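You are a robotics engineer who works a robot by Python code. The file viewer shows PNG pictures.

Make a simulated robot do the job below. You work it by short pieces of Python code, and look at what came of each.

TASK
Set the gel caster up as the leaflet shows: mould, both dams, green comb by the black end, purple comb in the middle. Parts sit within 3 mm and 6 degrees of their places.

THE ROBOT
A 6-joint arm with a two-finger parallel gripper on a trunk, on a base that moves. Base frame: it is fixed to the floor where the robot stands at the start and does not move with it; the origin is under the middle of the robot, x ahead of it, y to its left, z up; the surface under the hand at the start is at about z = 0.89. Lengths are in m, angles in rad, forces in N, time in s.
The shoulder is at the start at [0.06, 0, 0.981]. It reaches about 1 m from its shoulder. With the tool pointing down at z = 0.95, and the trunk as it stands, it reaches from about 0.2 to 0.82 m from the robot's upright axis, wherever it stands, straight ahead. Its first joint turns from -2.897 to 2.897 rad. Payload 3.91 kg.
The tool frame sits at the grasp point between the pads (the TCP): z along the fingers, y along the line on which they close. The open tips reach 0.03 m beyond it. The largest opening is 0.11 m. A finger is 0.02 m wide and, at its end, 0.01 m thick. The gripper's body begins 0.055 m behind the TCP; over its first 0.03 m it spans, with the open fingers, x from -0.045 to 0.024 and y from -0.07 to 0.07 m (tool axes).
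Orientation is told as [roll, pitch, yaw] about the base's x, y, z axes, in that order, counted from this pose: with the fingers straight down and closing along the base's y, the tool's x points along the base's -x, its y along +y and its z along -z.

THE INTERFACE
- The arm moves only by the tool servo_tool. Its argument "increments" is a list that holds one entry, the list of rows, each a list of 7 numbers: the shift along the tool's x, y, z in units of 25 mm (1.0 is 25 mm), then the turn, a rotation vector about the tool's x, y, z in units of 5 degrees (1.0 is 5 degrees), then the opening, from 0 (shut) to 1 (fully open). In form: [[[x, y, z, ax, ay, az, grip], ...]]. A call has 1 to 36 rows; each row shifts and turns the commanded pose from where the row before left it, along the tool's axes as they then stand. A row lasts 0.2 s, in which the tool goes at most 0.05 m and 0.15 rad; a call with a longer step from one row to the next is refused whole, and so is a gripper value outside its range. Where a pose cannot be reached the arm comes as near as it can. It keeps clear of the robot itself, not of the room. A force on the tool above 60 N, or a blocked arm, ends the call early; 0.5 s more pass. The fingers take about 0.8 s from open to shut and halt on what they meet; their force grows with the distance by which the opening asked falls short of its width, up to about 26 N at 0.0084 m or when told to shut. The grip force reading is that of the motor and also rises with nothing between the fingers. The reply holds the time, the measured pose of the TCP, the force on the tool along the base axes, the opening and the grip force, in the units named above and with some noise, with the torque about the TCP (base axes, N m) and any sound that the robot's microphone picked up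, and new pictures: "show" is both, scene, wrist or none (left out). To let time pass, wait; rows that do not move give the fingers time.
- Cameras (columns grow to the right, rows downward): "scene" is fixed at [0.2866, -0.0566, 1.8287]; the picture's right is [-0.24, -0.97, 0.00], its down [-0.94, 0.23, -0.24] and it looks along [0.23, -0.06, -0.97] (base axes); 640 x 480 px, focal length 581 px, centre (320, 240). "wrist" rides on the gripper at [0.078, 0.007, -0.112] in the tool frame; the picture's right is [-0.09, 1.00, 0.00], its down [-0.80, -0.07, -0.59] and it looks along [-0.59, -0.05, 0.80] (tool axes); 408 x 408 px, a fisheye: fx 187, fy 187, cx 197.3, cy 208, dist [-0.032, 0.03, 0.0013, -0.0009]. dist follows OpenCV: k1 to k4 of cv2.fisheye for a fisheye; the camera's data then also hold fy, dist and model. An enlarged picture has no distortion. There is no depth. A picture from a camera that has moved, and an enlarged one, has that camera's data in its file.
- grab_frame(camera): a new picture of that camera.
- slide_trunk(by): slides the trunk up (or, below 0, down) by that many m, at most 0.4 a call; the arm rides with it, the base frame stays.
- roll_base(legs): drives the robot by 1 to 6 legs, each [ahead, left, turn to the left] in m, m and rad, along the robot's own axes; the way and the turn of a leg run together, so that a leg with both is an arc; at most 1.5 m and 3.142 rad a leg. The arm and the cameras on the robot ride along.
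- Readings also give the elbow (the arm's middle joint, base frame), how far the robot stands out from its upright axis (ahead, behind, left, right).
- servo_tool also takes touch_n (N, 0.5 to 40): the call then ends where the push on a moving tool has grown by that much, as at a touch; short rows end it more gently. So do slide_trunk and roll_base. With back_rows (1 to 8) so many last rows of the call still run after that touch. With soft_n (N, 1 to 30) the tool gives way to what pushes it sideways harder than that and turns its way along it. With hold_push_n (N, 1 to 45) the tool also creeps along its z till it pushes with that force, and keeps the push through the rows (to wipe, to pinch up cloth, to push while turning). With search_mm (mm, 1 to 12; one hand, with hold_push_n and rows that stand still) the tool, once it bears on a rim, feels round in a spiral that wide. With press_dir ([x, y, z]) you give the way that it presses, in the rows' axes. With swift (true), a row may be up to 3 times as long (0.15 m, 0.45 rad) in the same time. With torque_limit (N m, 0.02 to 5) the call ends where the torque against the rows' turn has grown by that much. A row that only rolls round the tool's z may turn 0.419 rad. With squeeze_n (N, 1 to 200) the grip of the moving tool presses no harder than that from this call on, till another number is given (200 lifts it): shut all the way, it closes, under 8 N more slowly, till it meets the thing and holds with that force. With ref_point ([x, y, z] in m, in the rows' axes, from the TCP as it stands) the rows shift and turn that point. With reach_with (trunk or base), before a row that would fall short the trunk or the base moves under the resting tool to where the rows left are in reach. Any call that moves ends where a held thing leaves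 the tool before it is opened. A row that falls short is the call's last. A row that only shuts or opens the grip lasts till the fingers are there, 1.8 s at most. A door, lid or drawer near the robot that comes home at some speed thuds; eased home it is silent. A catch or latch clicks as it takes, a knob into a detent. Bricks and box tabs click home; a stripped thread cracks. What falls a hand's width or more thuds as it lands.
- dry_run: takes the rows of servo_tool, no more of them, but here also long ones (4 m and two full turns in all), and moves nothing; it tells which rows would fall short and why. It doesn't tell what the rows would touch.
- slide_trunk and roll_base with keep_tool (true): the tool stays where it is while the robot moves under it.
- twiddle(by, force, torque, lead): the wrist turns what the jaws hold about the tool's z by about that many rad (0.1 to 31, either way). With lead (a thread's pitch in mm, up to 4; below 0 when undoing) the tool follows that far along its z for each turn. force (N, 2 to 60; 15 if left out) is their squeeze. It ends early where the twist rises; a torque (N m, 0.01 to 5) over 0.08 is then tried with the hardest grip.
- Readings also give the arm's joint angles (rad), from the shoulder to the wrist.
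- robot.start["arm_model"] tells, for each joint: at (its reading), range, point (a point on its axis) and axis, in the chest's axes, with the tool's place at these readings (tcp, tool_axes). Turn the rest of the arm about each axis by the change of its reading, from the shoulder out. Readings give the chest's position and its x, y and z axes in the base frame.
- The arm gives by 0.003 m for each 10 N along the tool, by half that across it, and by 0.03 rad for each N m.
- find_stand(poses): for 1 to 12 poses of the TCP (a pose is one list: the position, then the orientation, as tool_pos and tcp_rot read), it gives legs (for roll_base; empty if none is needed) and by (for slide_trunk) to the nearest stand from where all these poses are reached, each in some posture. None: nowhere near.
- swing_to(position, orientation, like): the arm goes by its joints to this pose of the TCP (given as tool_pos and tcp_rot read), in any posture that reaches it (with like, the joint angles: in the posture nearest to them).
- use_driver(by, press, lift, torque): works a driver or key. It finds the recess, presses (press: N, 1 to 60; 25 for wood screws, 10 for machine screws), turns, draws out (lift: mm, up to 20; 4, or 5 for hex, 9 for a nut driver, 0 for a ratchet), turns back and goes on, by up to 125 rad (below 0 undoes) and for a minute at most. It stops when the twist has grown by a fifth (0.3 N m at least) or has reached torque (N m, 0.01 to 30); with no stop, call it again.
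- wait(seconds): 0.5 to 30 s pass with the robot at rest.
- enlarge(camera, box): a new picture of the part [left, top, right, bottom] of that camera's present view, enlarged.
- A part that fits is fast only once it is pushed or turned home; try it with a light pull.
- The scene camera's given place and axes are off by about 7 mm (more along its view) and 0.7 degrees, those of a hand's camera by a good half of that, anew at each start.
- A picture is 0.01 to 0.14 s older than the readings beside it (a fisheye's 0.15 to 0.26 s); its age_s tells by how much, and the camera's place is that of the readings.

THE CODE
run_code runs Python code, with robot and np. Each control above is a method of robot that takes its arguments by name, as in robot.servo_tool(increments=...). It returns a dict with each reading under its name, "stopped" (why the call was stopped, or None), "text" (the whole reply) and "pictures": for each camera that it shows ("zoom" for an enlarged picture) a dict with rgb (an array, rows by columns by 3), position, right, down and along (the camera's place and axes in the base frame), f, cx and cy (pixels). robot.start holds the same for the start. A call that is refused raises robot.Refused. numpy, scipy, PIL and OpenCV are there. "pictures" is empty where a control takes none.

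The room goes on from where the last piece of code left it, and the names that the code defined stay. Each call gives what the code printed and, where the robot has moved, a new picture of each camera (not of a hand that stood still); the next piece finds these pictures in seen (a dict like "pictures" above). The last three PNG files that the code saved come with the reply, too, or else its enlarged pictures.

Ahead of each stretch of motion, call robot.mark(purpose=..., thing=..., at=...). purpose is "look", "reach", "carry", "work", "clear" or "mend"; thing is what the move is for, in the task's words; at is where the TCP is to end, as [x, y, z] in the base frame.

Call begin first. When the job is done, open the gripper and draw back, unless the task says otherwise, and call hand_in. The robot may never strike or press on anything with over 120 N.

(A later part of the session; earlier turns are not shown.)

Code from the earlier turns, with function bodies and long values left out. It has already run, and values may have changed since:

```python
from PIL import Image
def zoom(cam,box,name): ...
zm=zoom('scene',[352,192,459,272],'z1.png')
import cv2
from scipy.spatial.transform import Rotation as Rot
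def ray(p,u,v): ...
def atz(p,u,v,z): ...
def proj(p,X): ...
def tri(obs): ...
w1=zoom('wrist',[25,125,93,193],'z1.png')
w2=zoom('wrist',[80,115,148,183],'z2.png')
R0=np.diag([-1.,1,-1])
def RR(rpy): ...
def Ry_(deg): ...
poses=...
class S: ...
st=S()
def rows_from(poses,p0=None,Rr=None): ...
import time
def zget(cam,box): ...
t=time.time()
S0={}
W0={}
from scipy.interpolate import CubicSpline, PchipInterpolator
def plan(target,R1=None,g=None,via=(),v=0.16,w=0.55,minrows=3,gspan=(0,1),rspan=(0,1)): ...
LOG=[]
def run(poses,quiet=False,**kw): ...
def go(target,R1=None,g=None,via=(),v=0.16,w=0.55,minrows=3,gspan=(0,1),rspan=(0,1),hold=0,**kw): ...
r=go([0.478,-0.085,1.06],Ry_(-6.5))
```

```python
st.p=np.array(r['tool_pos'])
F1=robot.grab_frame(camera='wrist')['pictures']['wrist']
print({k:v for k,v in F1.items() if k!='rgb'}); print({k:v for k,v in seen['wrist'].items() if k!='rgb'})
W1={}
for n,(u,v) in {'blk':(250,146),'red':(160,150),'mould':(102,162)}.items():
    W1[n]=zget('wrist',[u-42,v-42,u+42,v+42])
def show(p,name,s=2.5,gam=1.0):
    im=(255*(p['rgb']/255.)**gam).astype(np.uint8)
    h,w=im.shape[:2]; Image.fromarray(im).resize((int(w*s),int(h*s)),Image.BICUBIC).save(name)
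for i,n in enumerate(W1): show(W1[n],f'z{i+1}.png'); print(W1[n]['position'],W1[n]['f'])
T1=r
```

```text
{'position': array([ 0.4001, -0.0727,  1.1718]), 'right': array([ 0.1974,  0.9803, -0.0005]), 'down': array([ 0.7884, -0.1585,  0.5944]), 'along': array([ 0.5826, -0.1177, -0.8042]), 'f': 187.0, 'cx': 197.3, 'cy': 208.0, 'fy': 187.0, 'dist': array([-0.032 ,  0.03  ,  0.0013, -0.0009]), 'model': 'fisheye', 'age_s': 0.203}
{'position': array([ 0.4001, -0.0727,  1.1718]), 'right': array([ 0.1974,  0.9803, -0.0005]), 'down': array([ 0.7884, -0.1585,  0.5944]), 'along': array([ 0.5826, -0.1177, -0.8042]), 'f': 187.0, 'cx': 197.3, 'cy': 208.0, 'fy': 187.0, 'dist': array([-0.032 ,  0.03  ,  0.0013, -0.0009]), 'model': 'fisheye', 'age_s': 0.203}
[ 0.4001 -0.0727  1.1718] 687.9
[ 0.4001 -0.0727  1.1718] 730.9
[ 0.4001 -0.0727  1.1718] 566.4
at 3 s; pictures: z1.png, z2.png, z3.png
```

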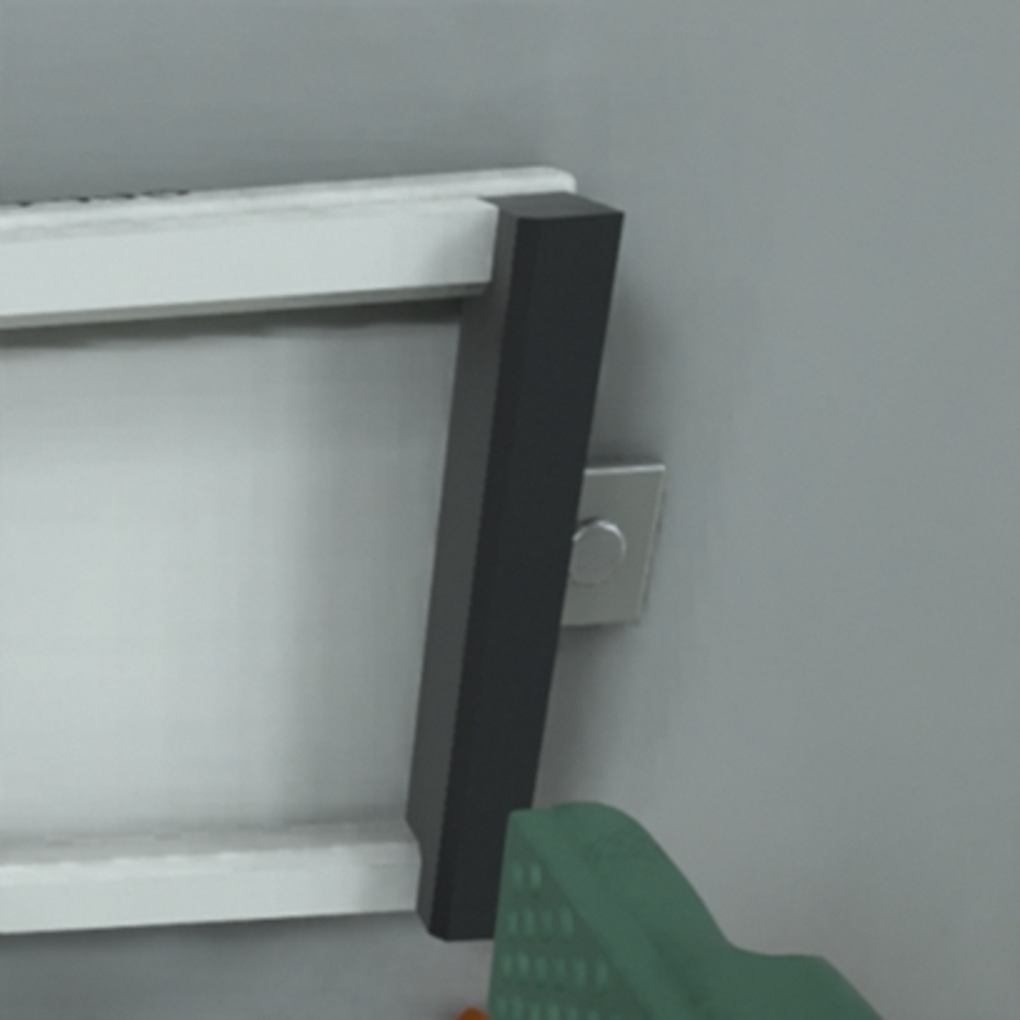

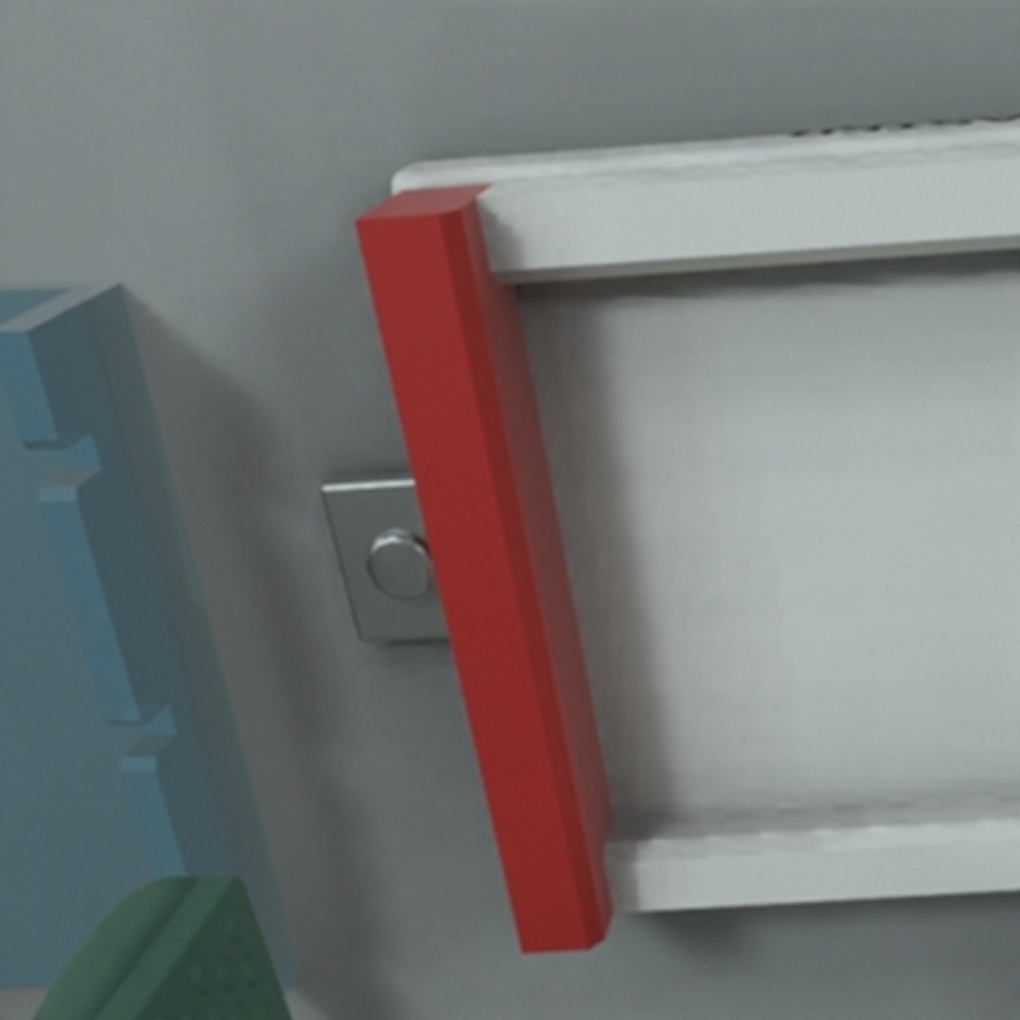

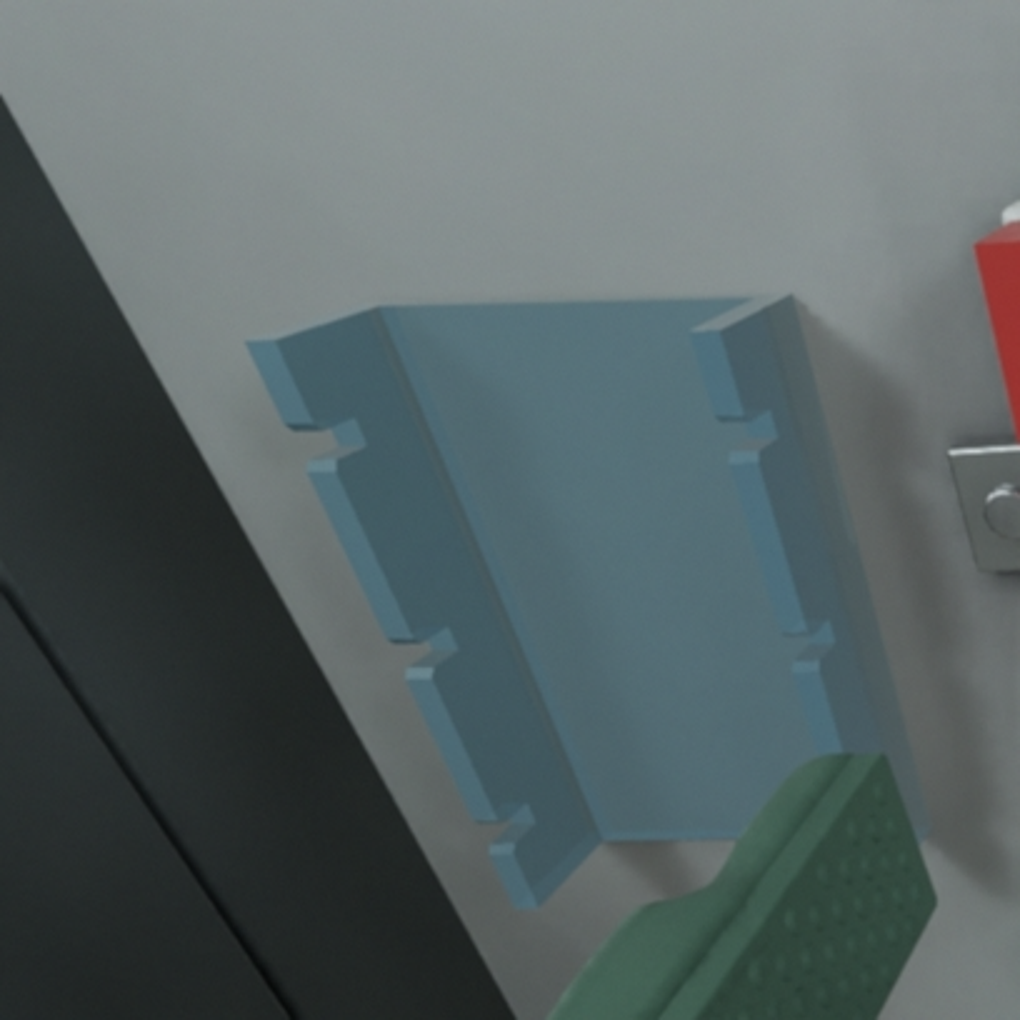

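```python
from scipy.optimize import least_squares
W1['fl']=zget('wrist',[90,160,158,228]); W1['fr']=zget('wrist',[236,150,304,218])
show(W1['fl'],'z1.png',2); show(W1['fr'],'z2.png',2); show(S0['mould'],'z3.png',2)
OBS=[]  # (point name, view id, picture, u, v)
def add(view,p,s,d):
    for n,(u,v) in d.items(): OBS.append((n,view,p,u/s,v/s))
add('S',S0['blk'],2,{'bfo':(492.5,109),'bno':(551,835),'bni':(627,829),'bfi':(567,101.5),'bnob':(571,864),'bnib':(660,855),'tbn':(384,618),'tbf':(371,456)})
add('S',S0['red'],2,{'rfo':(684,71),'rno':(771,792),'rni':(695,799),'rfi':(609,79),'rnob':(764,824),'rnib':(675,833),'trn':(896,545),'trf':(876,383)})
add('W1',W1['blk'],2.5,{'bno':(624,212),'bni':(535,218),'bfi':(446,940),'bnob':(567,191),'bnib':(477,197),'tbn':(665,464),'tbf':(640,621)})
add('W1',W1['red'],2.5,{'rfo':(522,953),'rno':(356,219),'rni':(440,214),'rfi':(589,950),'rnob':(403,190),'rnib':(493,184),'trn':(321,485),'trf':(359,641)})
add('W0',w2,1,{'bno':(234,150),'bfo':(281,350),'tbn':(325,217),'tbf':(332,262),'bnob':(255,140)})
add('W0',w1,1,{'rno':(240,160),'rfo':(303,293),'mnr':(73,161),'mfr':(161,304),'mnlb':(224,164),'mflb':(282,297)})
add('S',zm,1,{'mfl':(155,35),'mfr':(441,17),'mnr':(484,413),'mnl':(189,430),'mflb':(145,66),'mnlb':(177,454)})
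add('W1',W1['mould'],2.5,{'mnr':(246,342),'mnl':(719,331),'mfr':(516,909),'mnlb':(794,294),'mflb':(930,838)})
for n in sorted({o[0] for o in OBS}):
    o=[(p,u,v) for m,w,p,u,v in OBS if m==n and w!='S']
    if len(o)>1: print(n,*tri(o))
```

```text
bno [0.4466 0.0082 0.9277] [np.float64(0.0018487250372778241), np.float64(0.0018487250372779059)]
bnob [0.4469 0.0084 0.9038] [np.float64(0.0018806921274916702), np.float64(0.0018806921274917069)]
mflb [ 0.5408 -0.2199  0.8896] [np.float64(0.0004925471186253158), np.float64(0.0004925471186252811)]
mfr [ 0.5285 -0.3041  0.9132] [np.float64(0.0009809851790967782), np.float64(0.000980985179096689)]
mnlb [ 0.4302 -0.1984  0.8878] [np.float64(0.001970725451501363), np.float64(0.001970725451501279)]
mnr [ 0.4159 -0.2801  0.9154] [np.float64(0.001871841472472058), np.float64(0.0018718414724721996)]
rfo [ 0.5256 -0.1659  0.924 ] [np.float64(0.0010125015887819673), np.float64(0.0010125015887819998)]
rno [ 0.4252 -0.1512  0.9244] [np.float64(0.0016900848904871587), np.float64(0.0016900848904872823)]
tbf [0.5114 0.0239 0.8951] [np.float64(0.0014743209343750646), np.float64(0.0014743209343749597)]
tbn [0.4882 0.027  0.8937] [np.float64(0.0015029017325321067), np.float64(0.0015029017325322866)]
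at 3 s; pictures: z1.png, z2.png, z3.png
```

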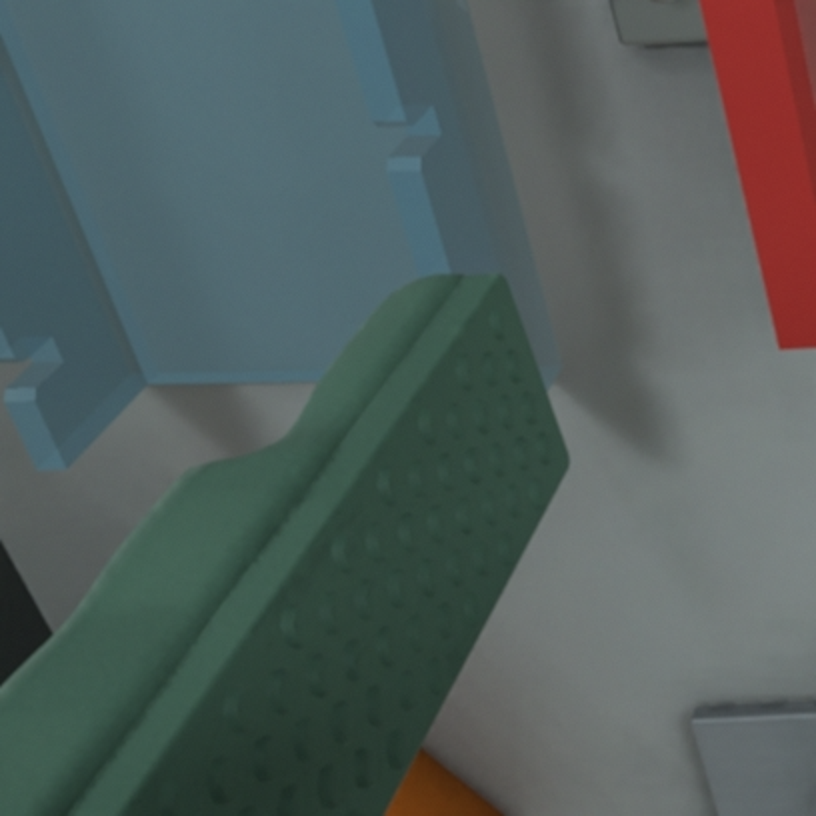

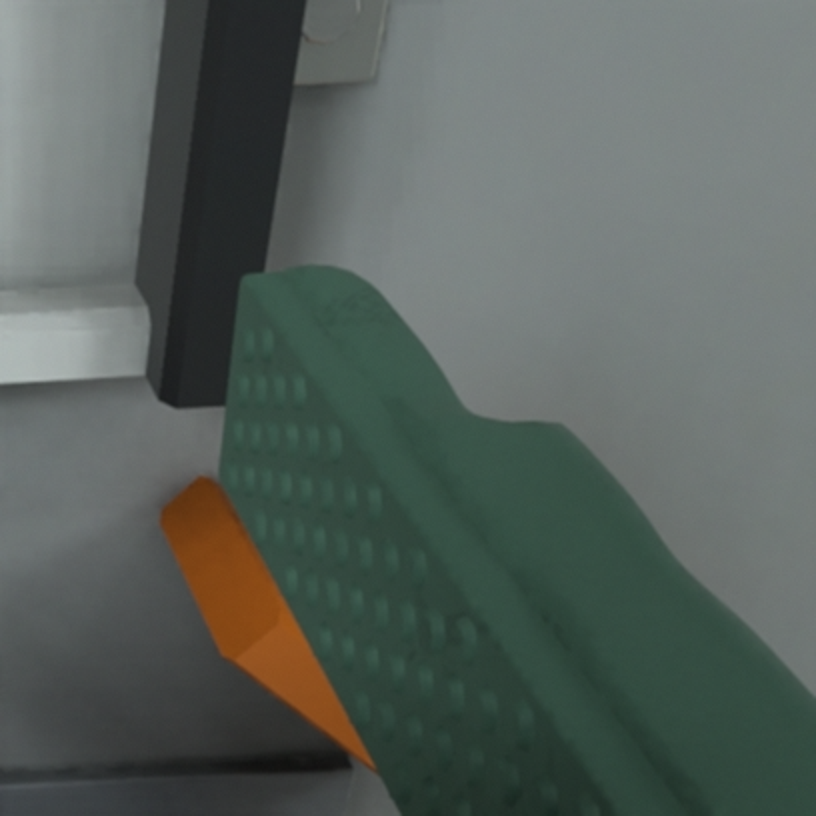

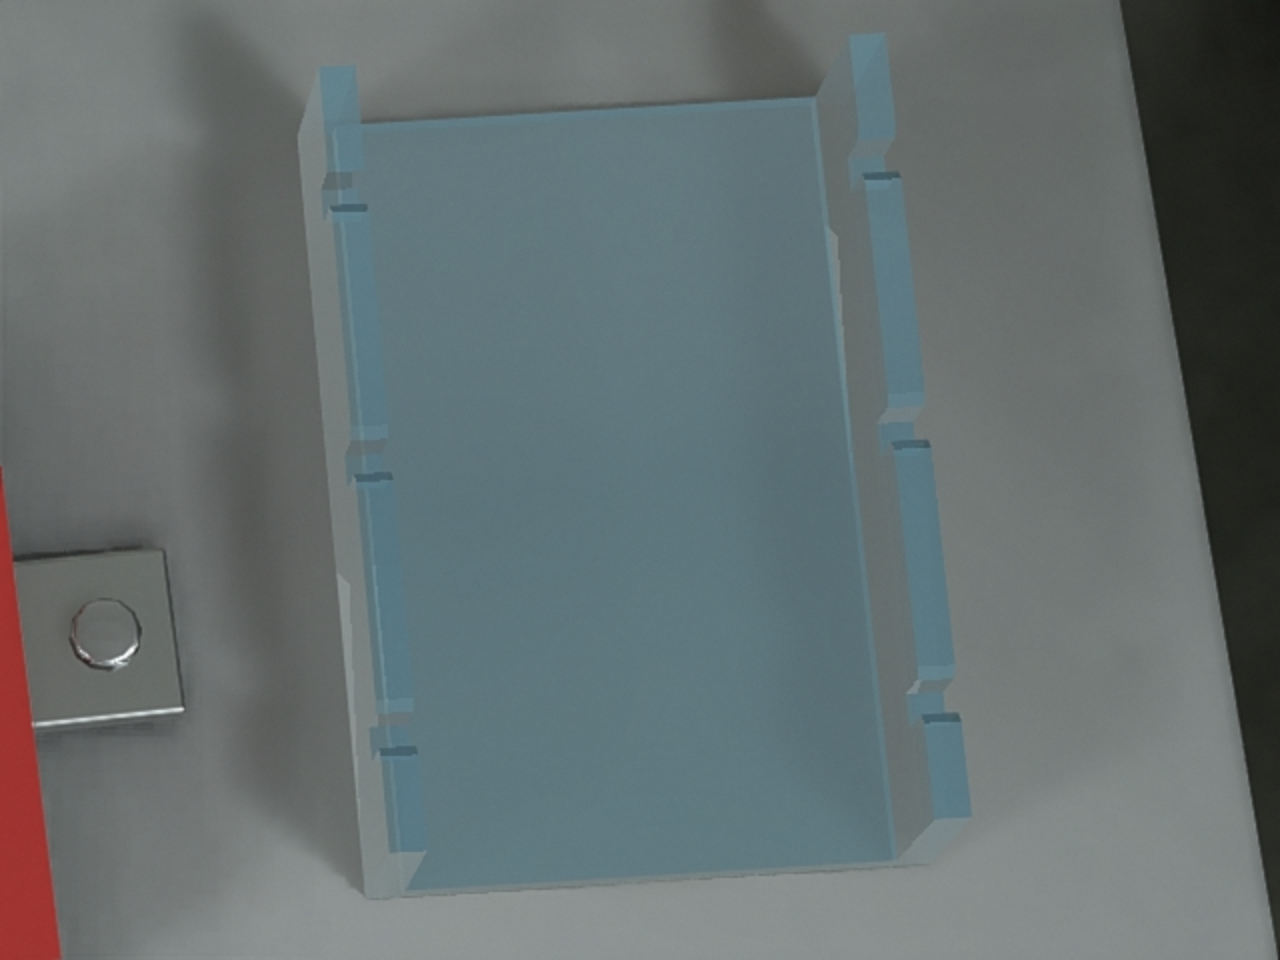

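```python
def camR(p):
    M=np.stack([p['right'],p['down'],p['along']],1); U,_,V=np.linalg.svd(M); return U@V
cs=[]
for rr,p in [(robot.start,robot.start['pictures']['wrist']),(T1,F1)]:
    Rt=RR(rr['tcp_rot']); cs.append((Rt.T@(p['position']-np.array(rr['tool_pos'])),Rt.T@camR(p))); print(cs[-1][0],Rot.from_matrix(cs[-1][1]).as_rotvec())
CT=np.mean([c[0] for c in cs],0); CR=Rot.from_matrix([c[1] for c in cs]).mean().as_matrix()
def toolpic(p):
    q=dict(p); q['position']=CT; q['right'],q['down'],q['along']=CR.T; return q
add('T',toolpic(W1['fl']),2,{'f+-':(502,272),'f--':(571,463)})
add('T',toolpic(W1['fr']),2,{'f++':(241,274),'f-+':(219,478)})
OBS=[o for o in OBS if o[2] is not zm]
add('S',S0['mould'],2,{'mfl':(319,67),'mfr':(885,33),'mnr':(972,817),'mnl':(390,853),'mflb':(298,133),'mnlb':(365,898),'mnrb':(928,864),'mfli':(356,65),'mfri':(849,35),'mnri':(935,819),'mnli':(427,851)})
add('W1',W1['mould'],2.5,{'mnri':(276,341),'mnli':(690,331),'mfri':(538,909)})
PAR={'z0':(0.89,0.005),'cx':(0.49,1),'cy':(-0.08,1),'ca':(-0.14,1),'cw':(0.051,1),'cl':(0.081,1),'cli':(0.071,1),'ch':(0.034,1),'cb':(0.01,1),'clb':(0.069,1),'tw':(0.012,1),'tl':(0.105,1),'th':(0.003,0.001),
 'mx':(0.48,1),'my':(-0.25,1),'ma':(-0.18,1),'ml':(0.055,1),'mw':(0.039,1),'mwi':(0.034,1),'mh':(0.03,1),'fw':(0.0105,0.001),'fx':(0,0.0003),'fz':(0.03,0.0007),'fy':(0.055,0.0003)}
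for i in range(3):
    PAR[f'St{i}']=(0,0.007 if i<2 else 0.012);PAR[f'Sr{i}']=(0,0.012);PAR[f'Wt{i}']=(0,0.004);PAR[f'Wr{i}']=(0,0.007)
def loc(x,y,a,z0,l):
    c,s=np.cos(a),np.sin(a); return np.array([x+c*l[0]-s*l[1],y+s*l[0]+c*l[1],z0+l[2]])
EXTRA={}
def point(n,P):
    if n in EXTRA: return EXTRA[n](P)
    if n[0] in 'br':
        sy=1 if n[0]=='b' else -1; sx=1 if n[1]=='f' else -1
        y={'o':P['cl'],'i':P['cli'],'ob':P['cl'],'ib':P['clb']}[n[2:]]
        return loc(P['cx'],P['cy'],P['ca'],P['z0'],(sx*P['cw'],sy*y,P['cb'] if len(n)==4 else P['ch']))
    if n[0]=='t': return loc(P['cx'],P['cy'],P['ca'],P['z0'],((1 if n[2]=='f' else -1)*P['tw'],(1 if n[1]=='b' else -1)*P['tl'],P['th']))
    if n[0]=='m': return loc(P['mx'],P['my'],P['ma'],P['z0'],((1 if n[1]=='f' else -1)*P['ml'],(1 if n[2]=='l' else -1)*(P['mwi'] if n[3:]=='i' else P['mw']),0 if n[3:]=='b' else P['mh']))
    if n[0]=='f': return np.array([P['fx']+(1 if n[1]=='+' else -1)*P['fw'],(1 if n[2]=='+' else -1)*P['fy'],P['fz']])
def corr(p,view='W',P=None):
    P=PP if P is None else P
    k='S' if view[0]=='S' else 'W'; R=camR(p); q=dict(p)
    pos=p['position']+R@np.array([P[f'{k}t{i}'] for i in range(3)]); R=R@Rot.from_rotvec([P[f'{k}r{i}'] for i in range(3)]).as_matrix()
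    if f'{view}_t0' in P:
        pos=pos+np.array([P[f'{view}_t{i}'] for i in range(3)]); R=Rot.from_rotvec([P[f'{view}_r{i}'] for i in range(3)]).as_matrix()@R
    q['position']=pos;q['right'],q['down'],q['along']=R.T; return q
def fit(verbose=True):
    global PP,SD
    for v in {o[1] for o in OBS}:
        if v[0]=='W':
            for i in range(3): PAR.setdefault(f'{v}_t{i}',(0,0.0004));PAR.setdefault(f'{v}_r{i}',(0,0.0012))
    K=list(PAR); x0=np.array([PAR[k][0] for k in K],float); sg=np.array([PAR[k][1] for k in K],float)
    def res(x):
        P=dict(zip(K,x)); out=[]; cache={}
        for n,v,p,a,b in OBS:
            key=(id(p),v)
            if key not in cache: cache[key]=corr(p,v,P)
            out+=list((proj(cache[key],point(n,P))[0]-[a,b])/(1.0 if v in('W0','T') else 0.6))
        return np.r_[out,(x-x0)/sg]
    s=least_squares(res,x0,x_scale=0.001,loss='soft_l1',f_scale=2)
    PP=dict(zip(K,s.x)); SD=dict(zip(K,np.sqrt(np.diag(np.linalg.inv(s.jac.T@s.jac)))))
    e=res(s.x)[:2*len(OBS)].reshape(-1,2); print('rms',np.sqrt((e**2).mean()))
    for o,x in zip(OBS,e):
        if np.abs(x).max()>2.2: print(' big',o[0],o[1],x)
    if verbose: print('; '.join(f'{k} {PP[k]*1000:.1f}±{SD[k]*1000:.1f}' for k in K))
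fit()
```

```text
[ 0.0772  0.0058 -0.1109] [-0.4791 -0.5238  1.5948]
[ 0.0777  0.0076 -0.1115] [-0.4816 -0.526   1.5955]
rms 0.8419050149710585
 big bni W1 [ 3.1269 -0.5082]
 big mflb W1 [ 0.5671 -6.0333]
z0 889.7±1.5; cx 485.7±0.8; cy -74.9±0.5; ca -141.6±1.9; cw 49.7±0.2; cl 79.6±0.2; cli 69.4±0.2; ch 35.0±0.6; cb 11.7±0.6; clb 67.7±0.2; tw 11.6±0.1; tl 103.3±0.3; th 2.5±0.6; mx 475.6±0.8; my -241.2±0.9; ma -185.8±2.1; ml 54.8±0.2; mw 38.8±0.1; mwi 33.8±0.1; mh 31.2±0.4; fw 9.7±0.1; fx 0.0±0.3; fz 29.9±0.7; fy 55.1±0.3; St0 -0.5±1.9; Sr0 -2.7±2.8; Wt0 4.5±0.3; Wr0 12.6±2.2; St1 10.0±2.6; Sr1 -1.9±2.0; Wt1 2.2±0.6; Wr1 -7.1±1.9; St2 8.9±2.3; Sr2 4.2±1.9; Wt2 5.7±1.0; Wr2 4.4±1.4; W1_t0 -0.0±0.4; W1_r0 0.9±1.1; W1_t1 0.1±0.4; W1_r1 0.3±1.1; W1_t2 -0.2±0.4; W1_r2 0.3±1.0; W0_t0 0.1±0.4; W0_r0 -1.2±1.2; W0_t1 -0.1±0.4; W0_r1 -0.1±1.1; W0_t2 0.2±0.4; W0_r2 -0.1±1.0
at 3 s; pictures: none, as the robot has not moved
```

```python
OBS=[o for o in OBS if not(o[0]=='mflb' and o[1]=='W1')]
print('rail top',tri([(corr(S0['blk'],'S'),652/2,842/2),(corr(W1['blk'],'W1'),497/2.5,208/2.5)]), tri([(corr(S0['blk'],'S'),592/2,122/2),(corr(W1['blk'],'W1'),415/2.5,910/2.5)]))
CS=list(cs)
def meas(r=None):
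    p=robot.grab_frame(camera='wrist')['pictures']['wrist']; st.pic=p
    if r is not None:
        Rt=RR(r['tcp_rot']); CS.append((Rt.T@(p['position']-np.array(r['tool_pos'])),Rt.T@camR(p)))
    R=camR(p)@CR.T; pos=p['position']-R@CT
    st.mp,st.mR=pos,R
    print('cam-derived TCP',pos,'rpy deg',Rot.from_matrix(R@R0).as_euler('xyz',degrees=True).round(2),'err mm',((pos-st.p)*1000).round(1))
    return pos,R
pos,R=meas(); st.p=pos; st.R=Ry_(Rot.from_matrix(R@R0).as_euler('xyz',degrees=True)[2])
robot.mark(purpose='reach',thing='mould',at=[PP['mx'],PP['my'],0.936])
r=go([PP['mx'],PP['my'],0.975],Ry_(np.degrees(PP['ma'])),via=[[0.476,-0.215,1.005]])
meas(r); print(CS[-1][0])
```

```text
rail top (array([ 0.4461, -0.001 ,  0.9122]), [np.float64(7.966730964229802e-05), np.float64(7.966730964225617e-05)]) (array([ 0.5446, -0.0152,  0.9128]), [np.float64(4.786953377841982e-05), np.float64(4.7869533778423736e-05)])
cam-derived TCP [ 0.4765 -0.088   1.0607] rpy deg [ 0.01 -0.08 -6.45] err mm [-0.   0.9  0.4]
t 4.6 stop None pos [ 0.477  -0.2413  0.9738] err mm [ 1.4127 -0.0679 -1.2   ] rpy deg [  0.06   0.06 -10.37] F [-0.4, 0.0, -0.4] T [0.0, 0.0, -0.01] w 0.1097 gf 0.1
cam-derived TCP [ 0.4772 -0.2413  0.9747] rpy deg [  0.12   0.08 -10.58] err mm [ 1.6 -0.1 -0.3]
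[ 0.0772  0.0068 -0.1121]
at 5 s; pictures: scene, wrist
```

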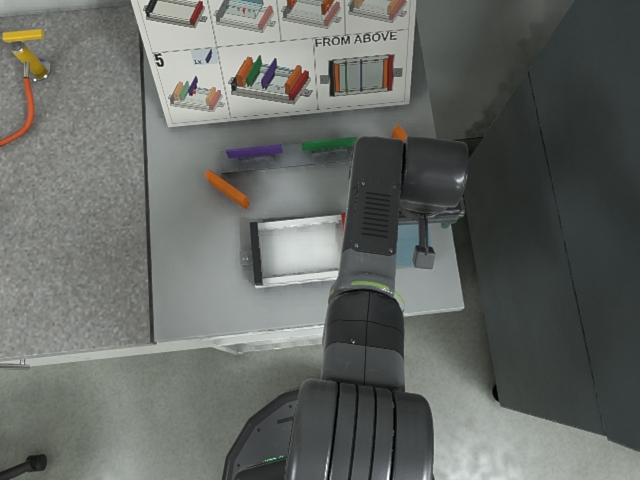

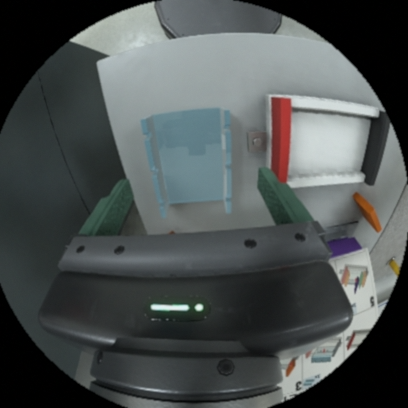

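```python
W2={}
W2['mould']=zget('wrist',[128,100,248,220]); W2['red']=zget('wrist',[232,88,332,188]); W2['blk']=zget('wrist',[320,105,404,189])
def overlay(p,view,names,fn,s=2.5,pts=None):
    h,w=p['rgb'].shape[:2]; im=np.array(Image.fromarray(p['rgb']).resize((int(w*s),int(h*s)),Image.BICUBIC)); q=corr(p,view); out={}
    items=[(n,point(n,PP)) for n in names]+(list(pts.items()) if pts else [])
    for n,X in items:
        u,v=proj(q,X)[0]*s
        if 0<u<w*s and 0<v<h*s:
            cv2.circle(im,(int(u),int(v)),9,(255,255,0),1,cv2.LINE_AA); cv2.circle(im,(int(u),int(v)),1,(255,255,0),-1); out[n]=(round(u),round(v))
    Image.fromarray(im).save(fn); print(fn,out)
names=sorted({o[0] for o in OBS if o[0][0]!='f'})
for i,n in enumerate(W2): overlay(W2[n],'W2',names,f'z{i+1}.png'); print(W2[n]['position'])
```

```text
z1.png {'mfl': (858, 962), 'mflb': (830, 852), 'mfli': (826, 964), 'mfr': (356, 998), 'mfri': (387, 996), 'mnl': (881, 126), 'mnlb': (838, 103), 'mnli': (834, 131), 'mnr': (155, 204), 'mnrb': (222, 170), 'mnri': (200, 199), 'trf': (1004, 497), 'trn': (1011, 324)}
[ 0.4024 -0.2208  1.086 ]
z2.png {'mnl': (29, 435), 'rni': (541, 252), 'rnib': (457, 257), 'rno': (445, 268), 'rnob': (360, 273), 'trf': (134, 752), 'trn': (140, 604)}
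[ 0.4024 -0.2208  1.086 ]
z3.png {'bfi': (627, 990), 'bfo': (660, 986), 'bni': (912, 591), 'bnib': (767, 610), 'bno': (964, 582), 'bnob': (818, 602), 'mnl': (46, 777), 'mnlb': (30, 768), 'mnli': (28, 779), 'rni': (273, 696), 'rnib': (236, 698), 'rno': (231, 703), 'rnob': (193, 705), 'tbf': (703, 835), 'tbn': (757, 756), 'trf': (93, 917), 'trn': (96, 852)}
[ 0.4024 -0.2208  1.086 ]
at 5 s; pictures: z1.png, z2.png, z3.png
```

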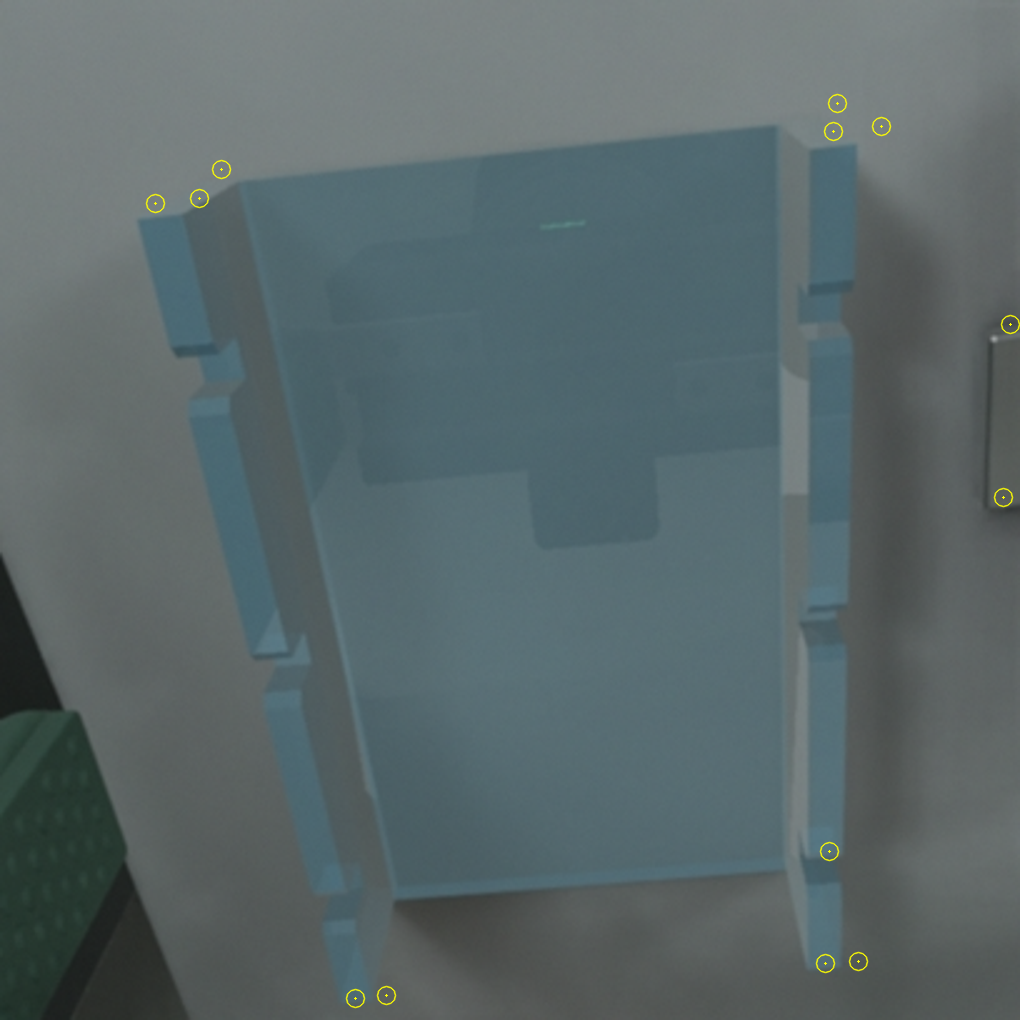

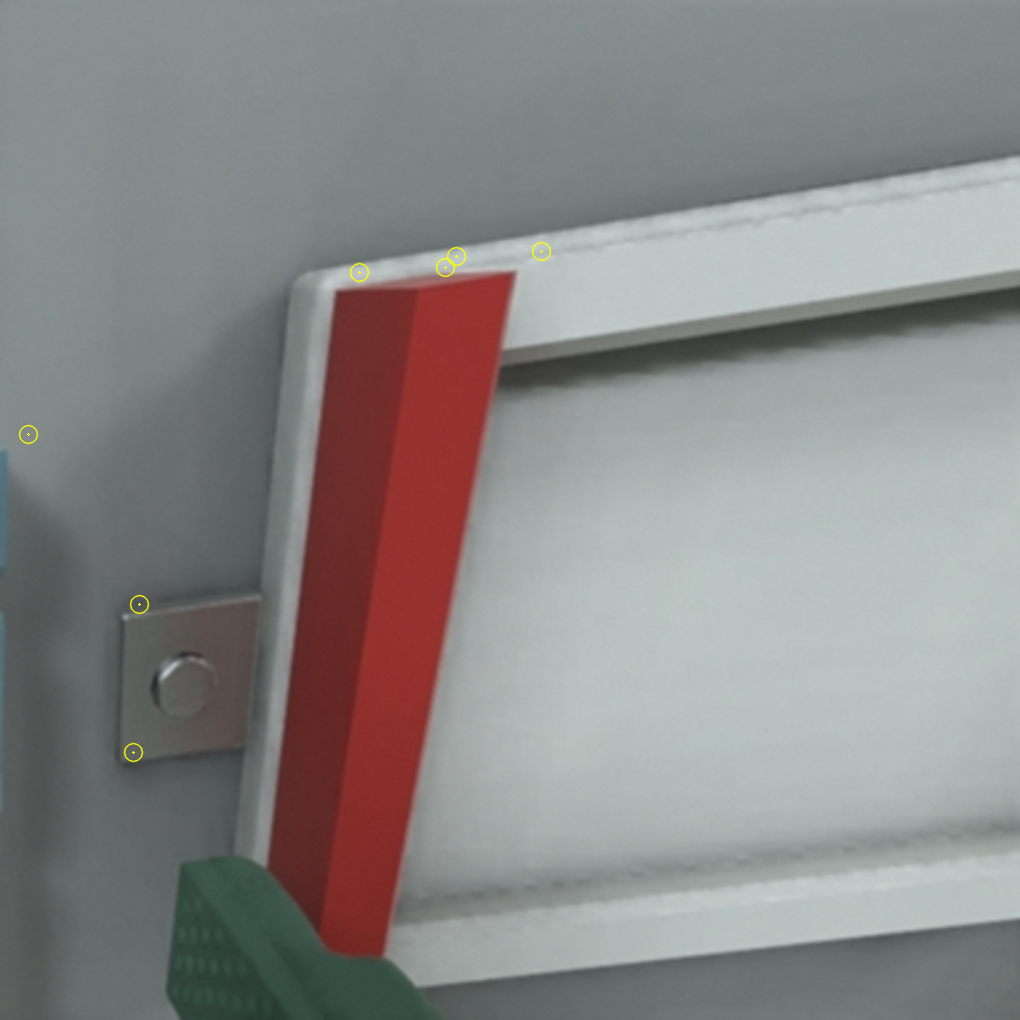

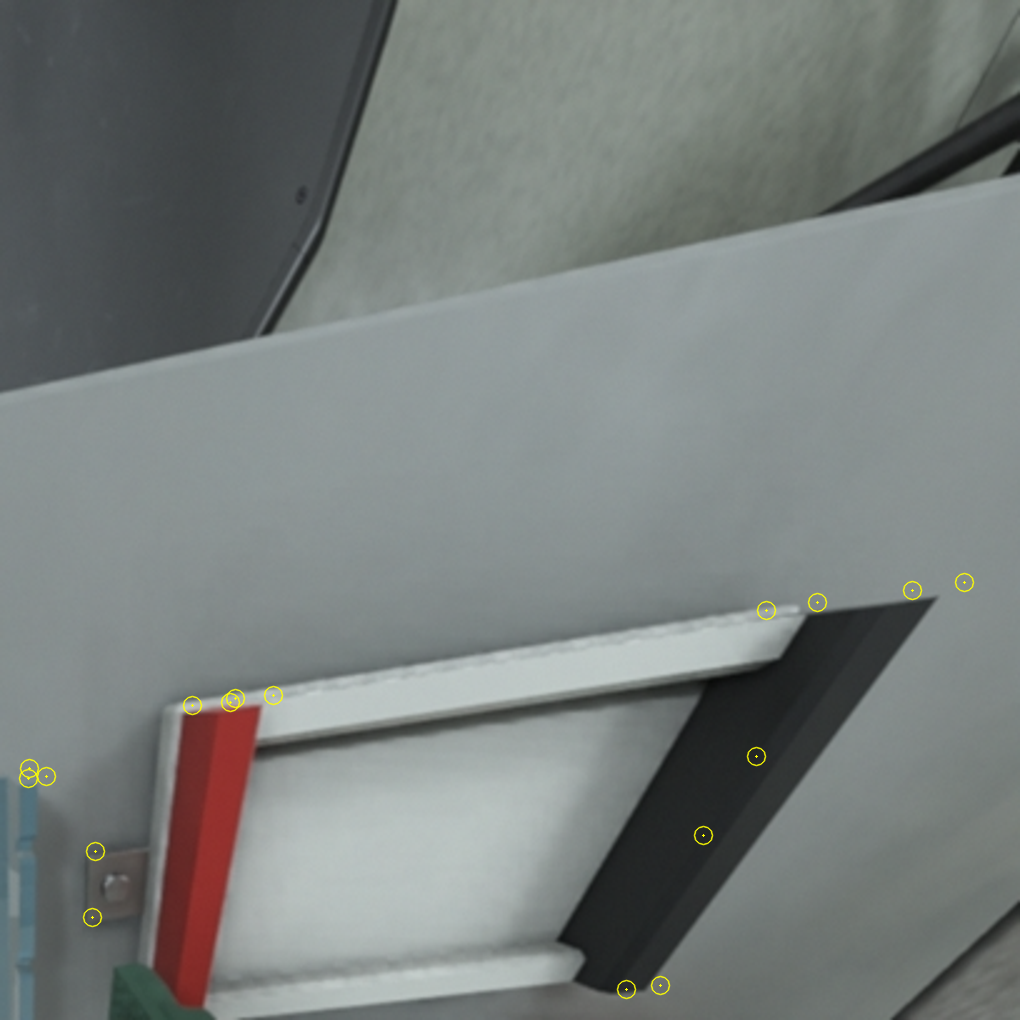

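```python
add('W2',W2['mould'],2.5,{'mnr':(138,220),'mnri':(184,214),'mnl':(857,144),'mnli':(809,149),'mfli':(808,969),'mfl':(841,967),'trn':(991,337),'trf':(987,508)})
add('W2',W2['red'],2.5,{'rno':(418,288),'rni':(516,271),'rnob':(335,291),'trn':(123,616),'trf':(120,761)})
add('W2',W2['blk'],2.5,{'bno':(939,596),'bni':(887,604),'bfo':(646,989),'bfi':(612,993),'rnob':(183,713),'rni':(261,705)})
fit()
for v in ['W0','W1','W2']:
    for i in range(3): PAR[f'{v}_t{i}']=(0,0.0012);PAR[f'{v}_r{i}']=(0,0.003)
fit()
print(r['text'])
```

```text
rms 0.6525165002784715
 big bni W1 [ 2.9044 -0.2118]
z0 887.3±1.3; cx 486.7±0.6; cy -75.9±0.4; ca -140.8±1.6; cw 50.0±0.1; cl 80.1±0.2; cli 69.8±0.2; ch 35.9±0.5; cb 12.2±0.5; clb 68.1±0.2; tw 11.6±0.1; tl 103.9±0.2; th 3.4±0.4; mx 476.6±0.7; my -243.3±0.5; ma -184.8±1.7; ml 55.1±0.1; mw 39.1±0.1; mwi 34.0±0.1; mh 31.8±0.4; fw 9.7±0.1; fx 0.0±0.3; fz 29.8±0.7; fy 55.1±0.3; St0 0.3±1.9; Sr0 -3.7±2.5; Wt0 4.2±0.3; Wr0 11.5±1.7; St1 8.2±2.3; Sr1 -1.9±2.0; Wt1 2.1±0.6; Wr1 -5.7±1.4; St2 4.9±1.8; Sr2 3.5±1.5; Wt2 5.6±1.0; Wr2 4.0±1.2; W1_t0 0.2±0.3; W1_r0 -0.1±1.0; W1_t1 -0.6±0.4; W1_r1 -0.1±1.0; W1_t2 -0.3±0.3; W1_r2 -0.1±0.9; W0_t0 0.1±0.4; W0_r0 -1.4±1.1; W0_t1 0.1±0.4; W0_r1 -0.2±1.1; W0_t2 0.4±0.4; W0_r2 -0.4±1.0; W2_t0 -0.3±0.4; W2_r0 1.0±1.1; W2_t1 0.5±0.4; W2_r1 0.4±1.1; W2_t2 0.0±0.3; W2_r2 1.1±0.9
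rms 0.6327132094781622
 big bni W1 [ 3.1616 -0.2714]
z0 887.7±1.7; cx 486.4±1.0; cy -75.9±0.8; ca -141.1±2.4; cw 49.9±0.2; cl 80.0±0.3; cli 69.6±0.3; ch 35.9±0.5; cb 12.2±0.5; clb 68.0±0.3; tw 11.6±0.1; tl 103.7±0.4; th 3.4±0.4; mx 476.4±1.1; my -243.0±1.2; ma -185.0±2.5; ml 55.0±0.2; mw 39.0±0.2; mwi 34.0±0.2; mh 31.7±0.4; fw 9.7±0.1; fx 0.0±0.3; fz 29.8±0.7; fy 55.1±0.3; St0 0.6±2.0; Sr0 -4.0±2.5; Wt0 4.1±0.4; Wr0 11.5±2.4; St1 8.1±2.4; Sr1 -2.1±2.0; Wt1 2.1±0.6; Wr1 -5.1±2.3; St2 6.4±2.9; Sr2 3.8±2.3; Wt2 5.6±1.0; Wr2 4.9±1.4; W1_t0 0.3±0.8; W1_r0 0.2±2.0; W1_t1 -0.9±0.8; W1_r1 0.4±2.2; W1_t2 -0.4±0.8; W1_r2 0.2±1.8; W0_t0 0.3±1.0; W0_r0 -2.2±2.3; W0_t1 0.1±1.1; W0_r1 0.5±2.4; W0_t2 0.8±1.1; W0_r2 -0.5±1.9; W2_t0 -0.4±0.9; W2_r0 0.7±2.0; W2_t1 0.8±1.1; W2_r1 0.7±2.3; W2_t2 -0.1±0.9; W2_r2 1.3±1.8
t: 4.6
tool_pos: [0.477, -0.2413, 0.9738]
tcp_rot: [0.001, 0.001, -0.181]
wrist_force: [-0.4, 0.0, -0.4]
wrist_torque: [0.0, 0.0, -0.01]
grip_width: 0.1097
grasp_force: 0.1
joint angles: [0.387, 0.525, 0.0, 1.485, 0.002, 1.133, -0.206]
elbow: [0.22, -0.0649, 1.379]
joints allow a turn about the tool's z of: [3.142, -2.793]
trunk travel left (down, up): [-0.396, 0.144]
robot x, y, heading: [0.0025, -0.0027, 0.002]
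stands out: [0.555, 0.28, 0.28, 0.312]
chest position: [0.0012, -0.0012, 0.9804]
chest axes: [[1.0, 0.0, -0.0009], [0.0, 1.0, 0.0007], [0.0009, -0.0007, 1.0]]
at 5 s; pictures: none, as the robot has not moved
```

```python
st.p=st.mp.copy(); st.R=st.mR.copy()
tg=[0.4768,-0.2436,0.9348]
robot.mark(purpose='reach',thing='mould',at=tg)
r=go(tg,Ry_(-10.65),g=0.86,v=0.06)
meas(r)
r=run([(st.p,st.R,0.0)],squeeze_n=16)
meas(r)
```

```text
t 5.8 stop None pos [ 0.4776 -0.2427  0.9356] err mm [0.8 0.9 0.8] rpy deg [ -0.23  -0.17 -10.43] F [-0.3, 0.3, -0.3] T [0.0, 0.01, -0.01] w 0.0949 gf 0.0
cam-derived TCP [ 0.4788 -0.2429  0.9375] rpy deg [ -0.04  -0.28 -10.48] err mm [2.  0.7 2.7]
t 6.9 stop None pos [ 0.4777 -0.2427  0.9352] err mm [0.9 0.9 0.4] rpy deg [ -0.17  -0.06 -10.43] F [0.7, 0.5, 0.0] T [-0.01, 0.03, 0.0] w 0.0779 gf 15.4
   mean force: [-0.15, -0.14, 0.3]
cam-derived TCP [ 0.479  -0.2437  0.9363] rpy deg [ -0.03  -0.04 -10.49] err mm [ 2.2 -0.1  1.5]
at 7 s; pictures: scene, wrist
```

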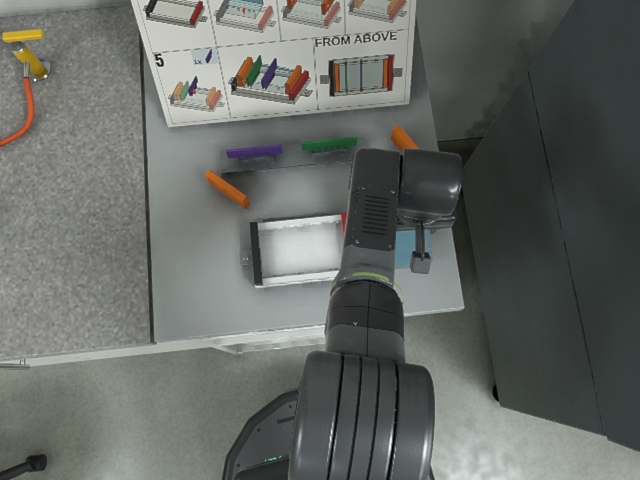

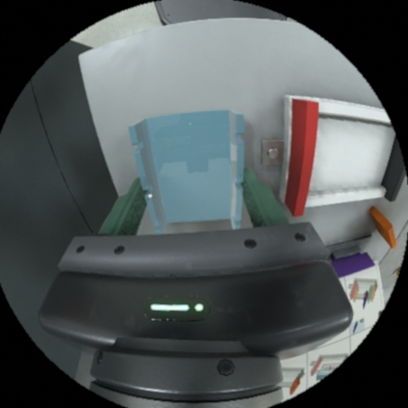

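```python
W3={'mould':zget('wrist',[118,98,258,238]),'red':zget('wrist',[245,88,375,218])}
CT=np.mean([c[0] for c in CS],0); print('CT',CT,np.std([c[0] for c in CS],0))
CRn=Rot.from_matrix([c[1] for c in CS]).mean().as_matrix(); print('dCR',Rot.from_matrix(CRn@CR.T).as_rotvec()); CR=CRn
CT=np.clip(CT,[0.0775,0.0065,-0.1125],[0.0785,0.0075,-0.1115])
OBS=[(n,v,toolpic(p) if v=='T' else p,a,b) for n,v,p,a,b in OBS]
def sync(r,k=0.5):
    pos,R=meas(r)
    m=(pos+np.array(r['tool_pos']))/2; Rm=Rot.from_matrix([R,RR(r['tcp_rot'])]).mean().as_matrix()
    st.p=st.p+k*(m-st.p); st.R=Rot.from_rotvec(k*Rot.from_matrix(Rm@st.R.T).as_rotvec()).as_matrix()@st.R
st.p=np.array([0.4781,-0.2430,0.9360]); st.R=RR(np.radians([-0.1,-0.1,-10.5]))
cyaw=np.degrees(PP['ca'])
robot.mark(purpose='carry',thing='mould',at=[PP['cx'],PP['cy'],0.948])
r=go([PP['cx'],PP['cy'],0.970],Ry_(cyaw+90),via=[[0.4783,-0.240,0.975],[0.480,-0.205,1.0],[0.485,-0.11,1.0]],rspan=(0.12,0.9),v=0.12)
meas(r)
```

```text
CT [ 0.0769  0.0064 -0.1119] [0.0006 0.0007 0.0007]
dCR [-0.0014 -0.0002  0.0011]
t 11.0 stop None pos [ 0.4871 -0.0754  0.9686] err mm [ 0.6569  0.487  -1.4   ] rpy deg [ 0.34  0.   81.76] F [-0.4, -0.7, -1.3] T [0.03, 0.01, -0.03] w 0.0779 gf 15.4
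cam-derived TCP [ 0.4867 -0.0769  0.9682] rpy deg [ 0.17 -0.16 81.53] err mm [ 0.2 -1.1 -1.8]
at 11 s; pictures: scene, wrist, 070_zoom.png, 071_zoom.png
```

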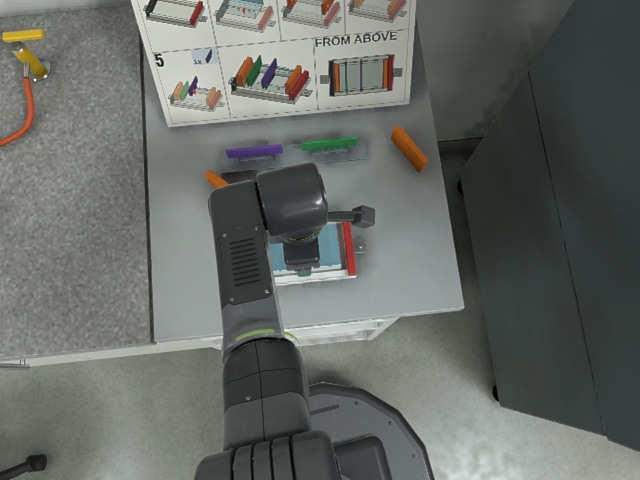

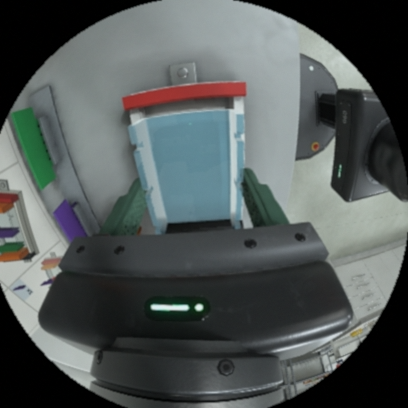

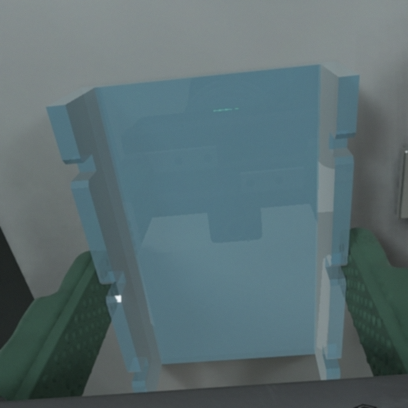

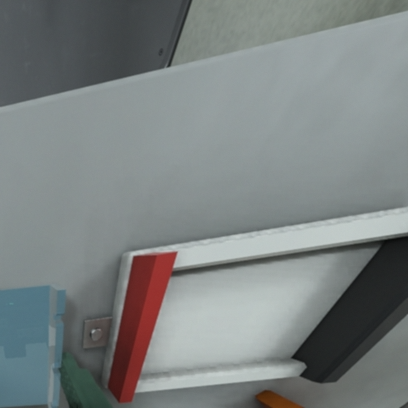

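```python
W4={'a':zget('wrist',[115,55,255,195]),'b':zget('wrist',[135,135,255,255]),'comb':zget('wrist',[5,95,125,215]),'comb2':zget('wrist',[25,170,115,260])}
S4=zget('scene',[270,208,378,289])
cn=[n for n in names if n[0]!='m']
overlay(W4['a'],'W4',cn,'z1.png',3);overlay(W4['b'],'W4',cn,'z2.png');overlay(S4,'S',cn,'z3.png',2)
```

```text
z1.png {'rfi': (226, 611), 'rfo': (192, 504), 'rni': (1078, 506), 'rnib': (1030, 522), 'rno': (1086, 388), 'rnob': (1036, 405), 'trf': (524, 227), 'trn': (712, 201)}
z2.png {'bfi': (220, 836), 'bfo': (235, 885), 'bni': (908, 783), 'bnib': (876, 673), 'bno': (905, 836), 'bnob': (873, 732), 'tbf': (508, 829), 'tbn': (639, 820)}
z3.png {'rfi': (857, 56), 'rfo': (933, 48), 'rni': (944, 776), 'rnib': (924, 809), 'rno': (1021, 768), 'rnob': (1011, 800), 'trf': (1124, 359), 'trn': (1145, 521)}
at 11 s; pictures: z1.png, z2.png, z3.png
```

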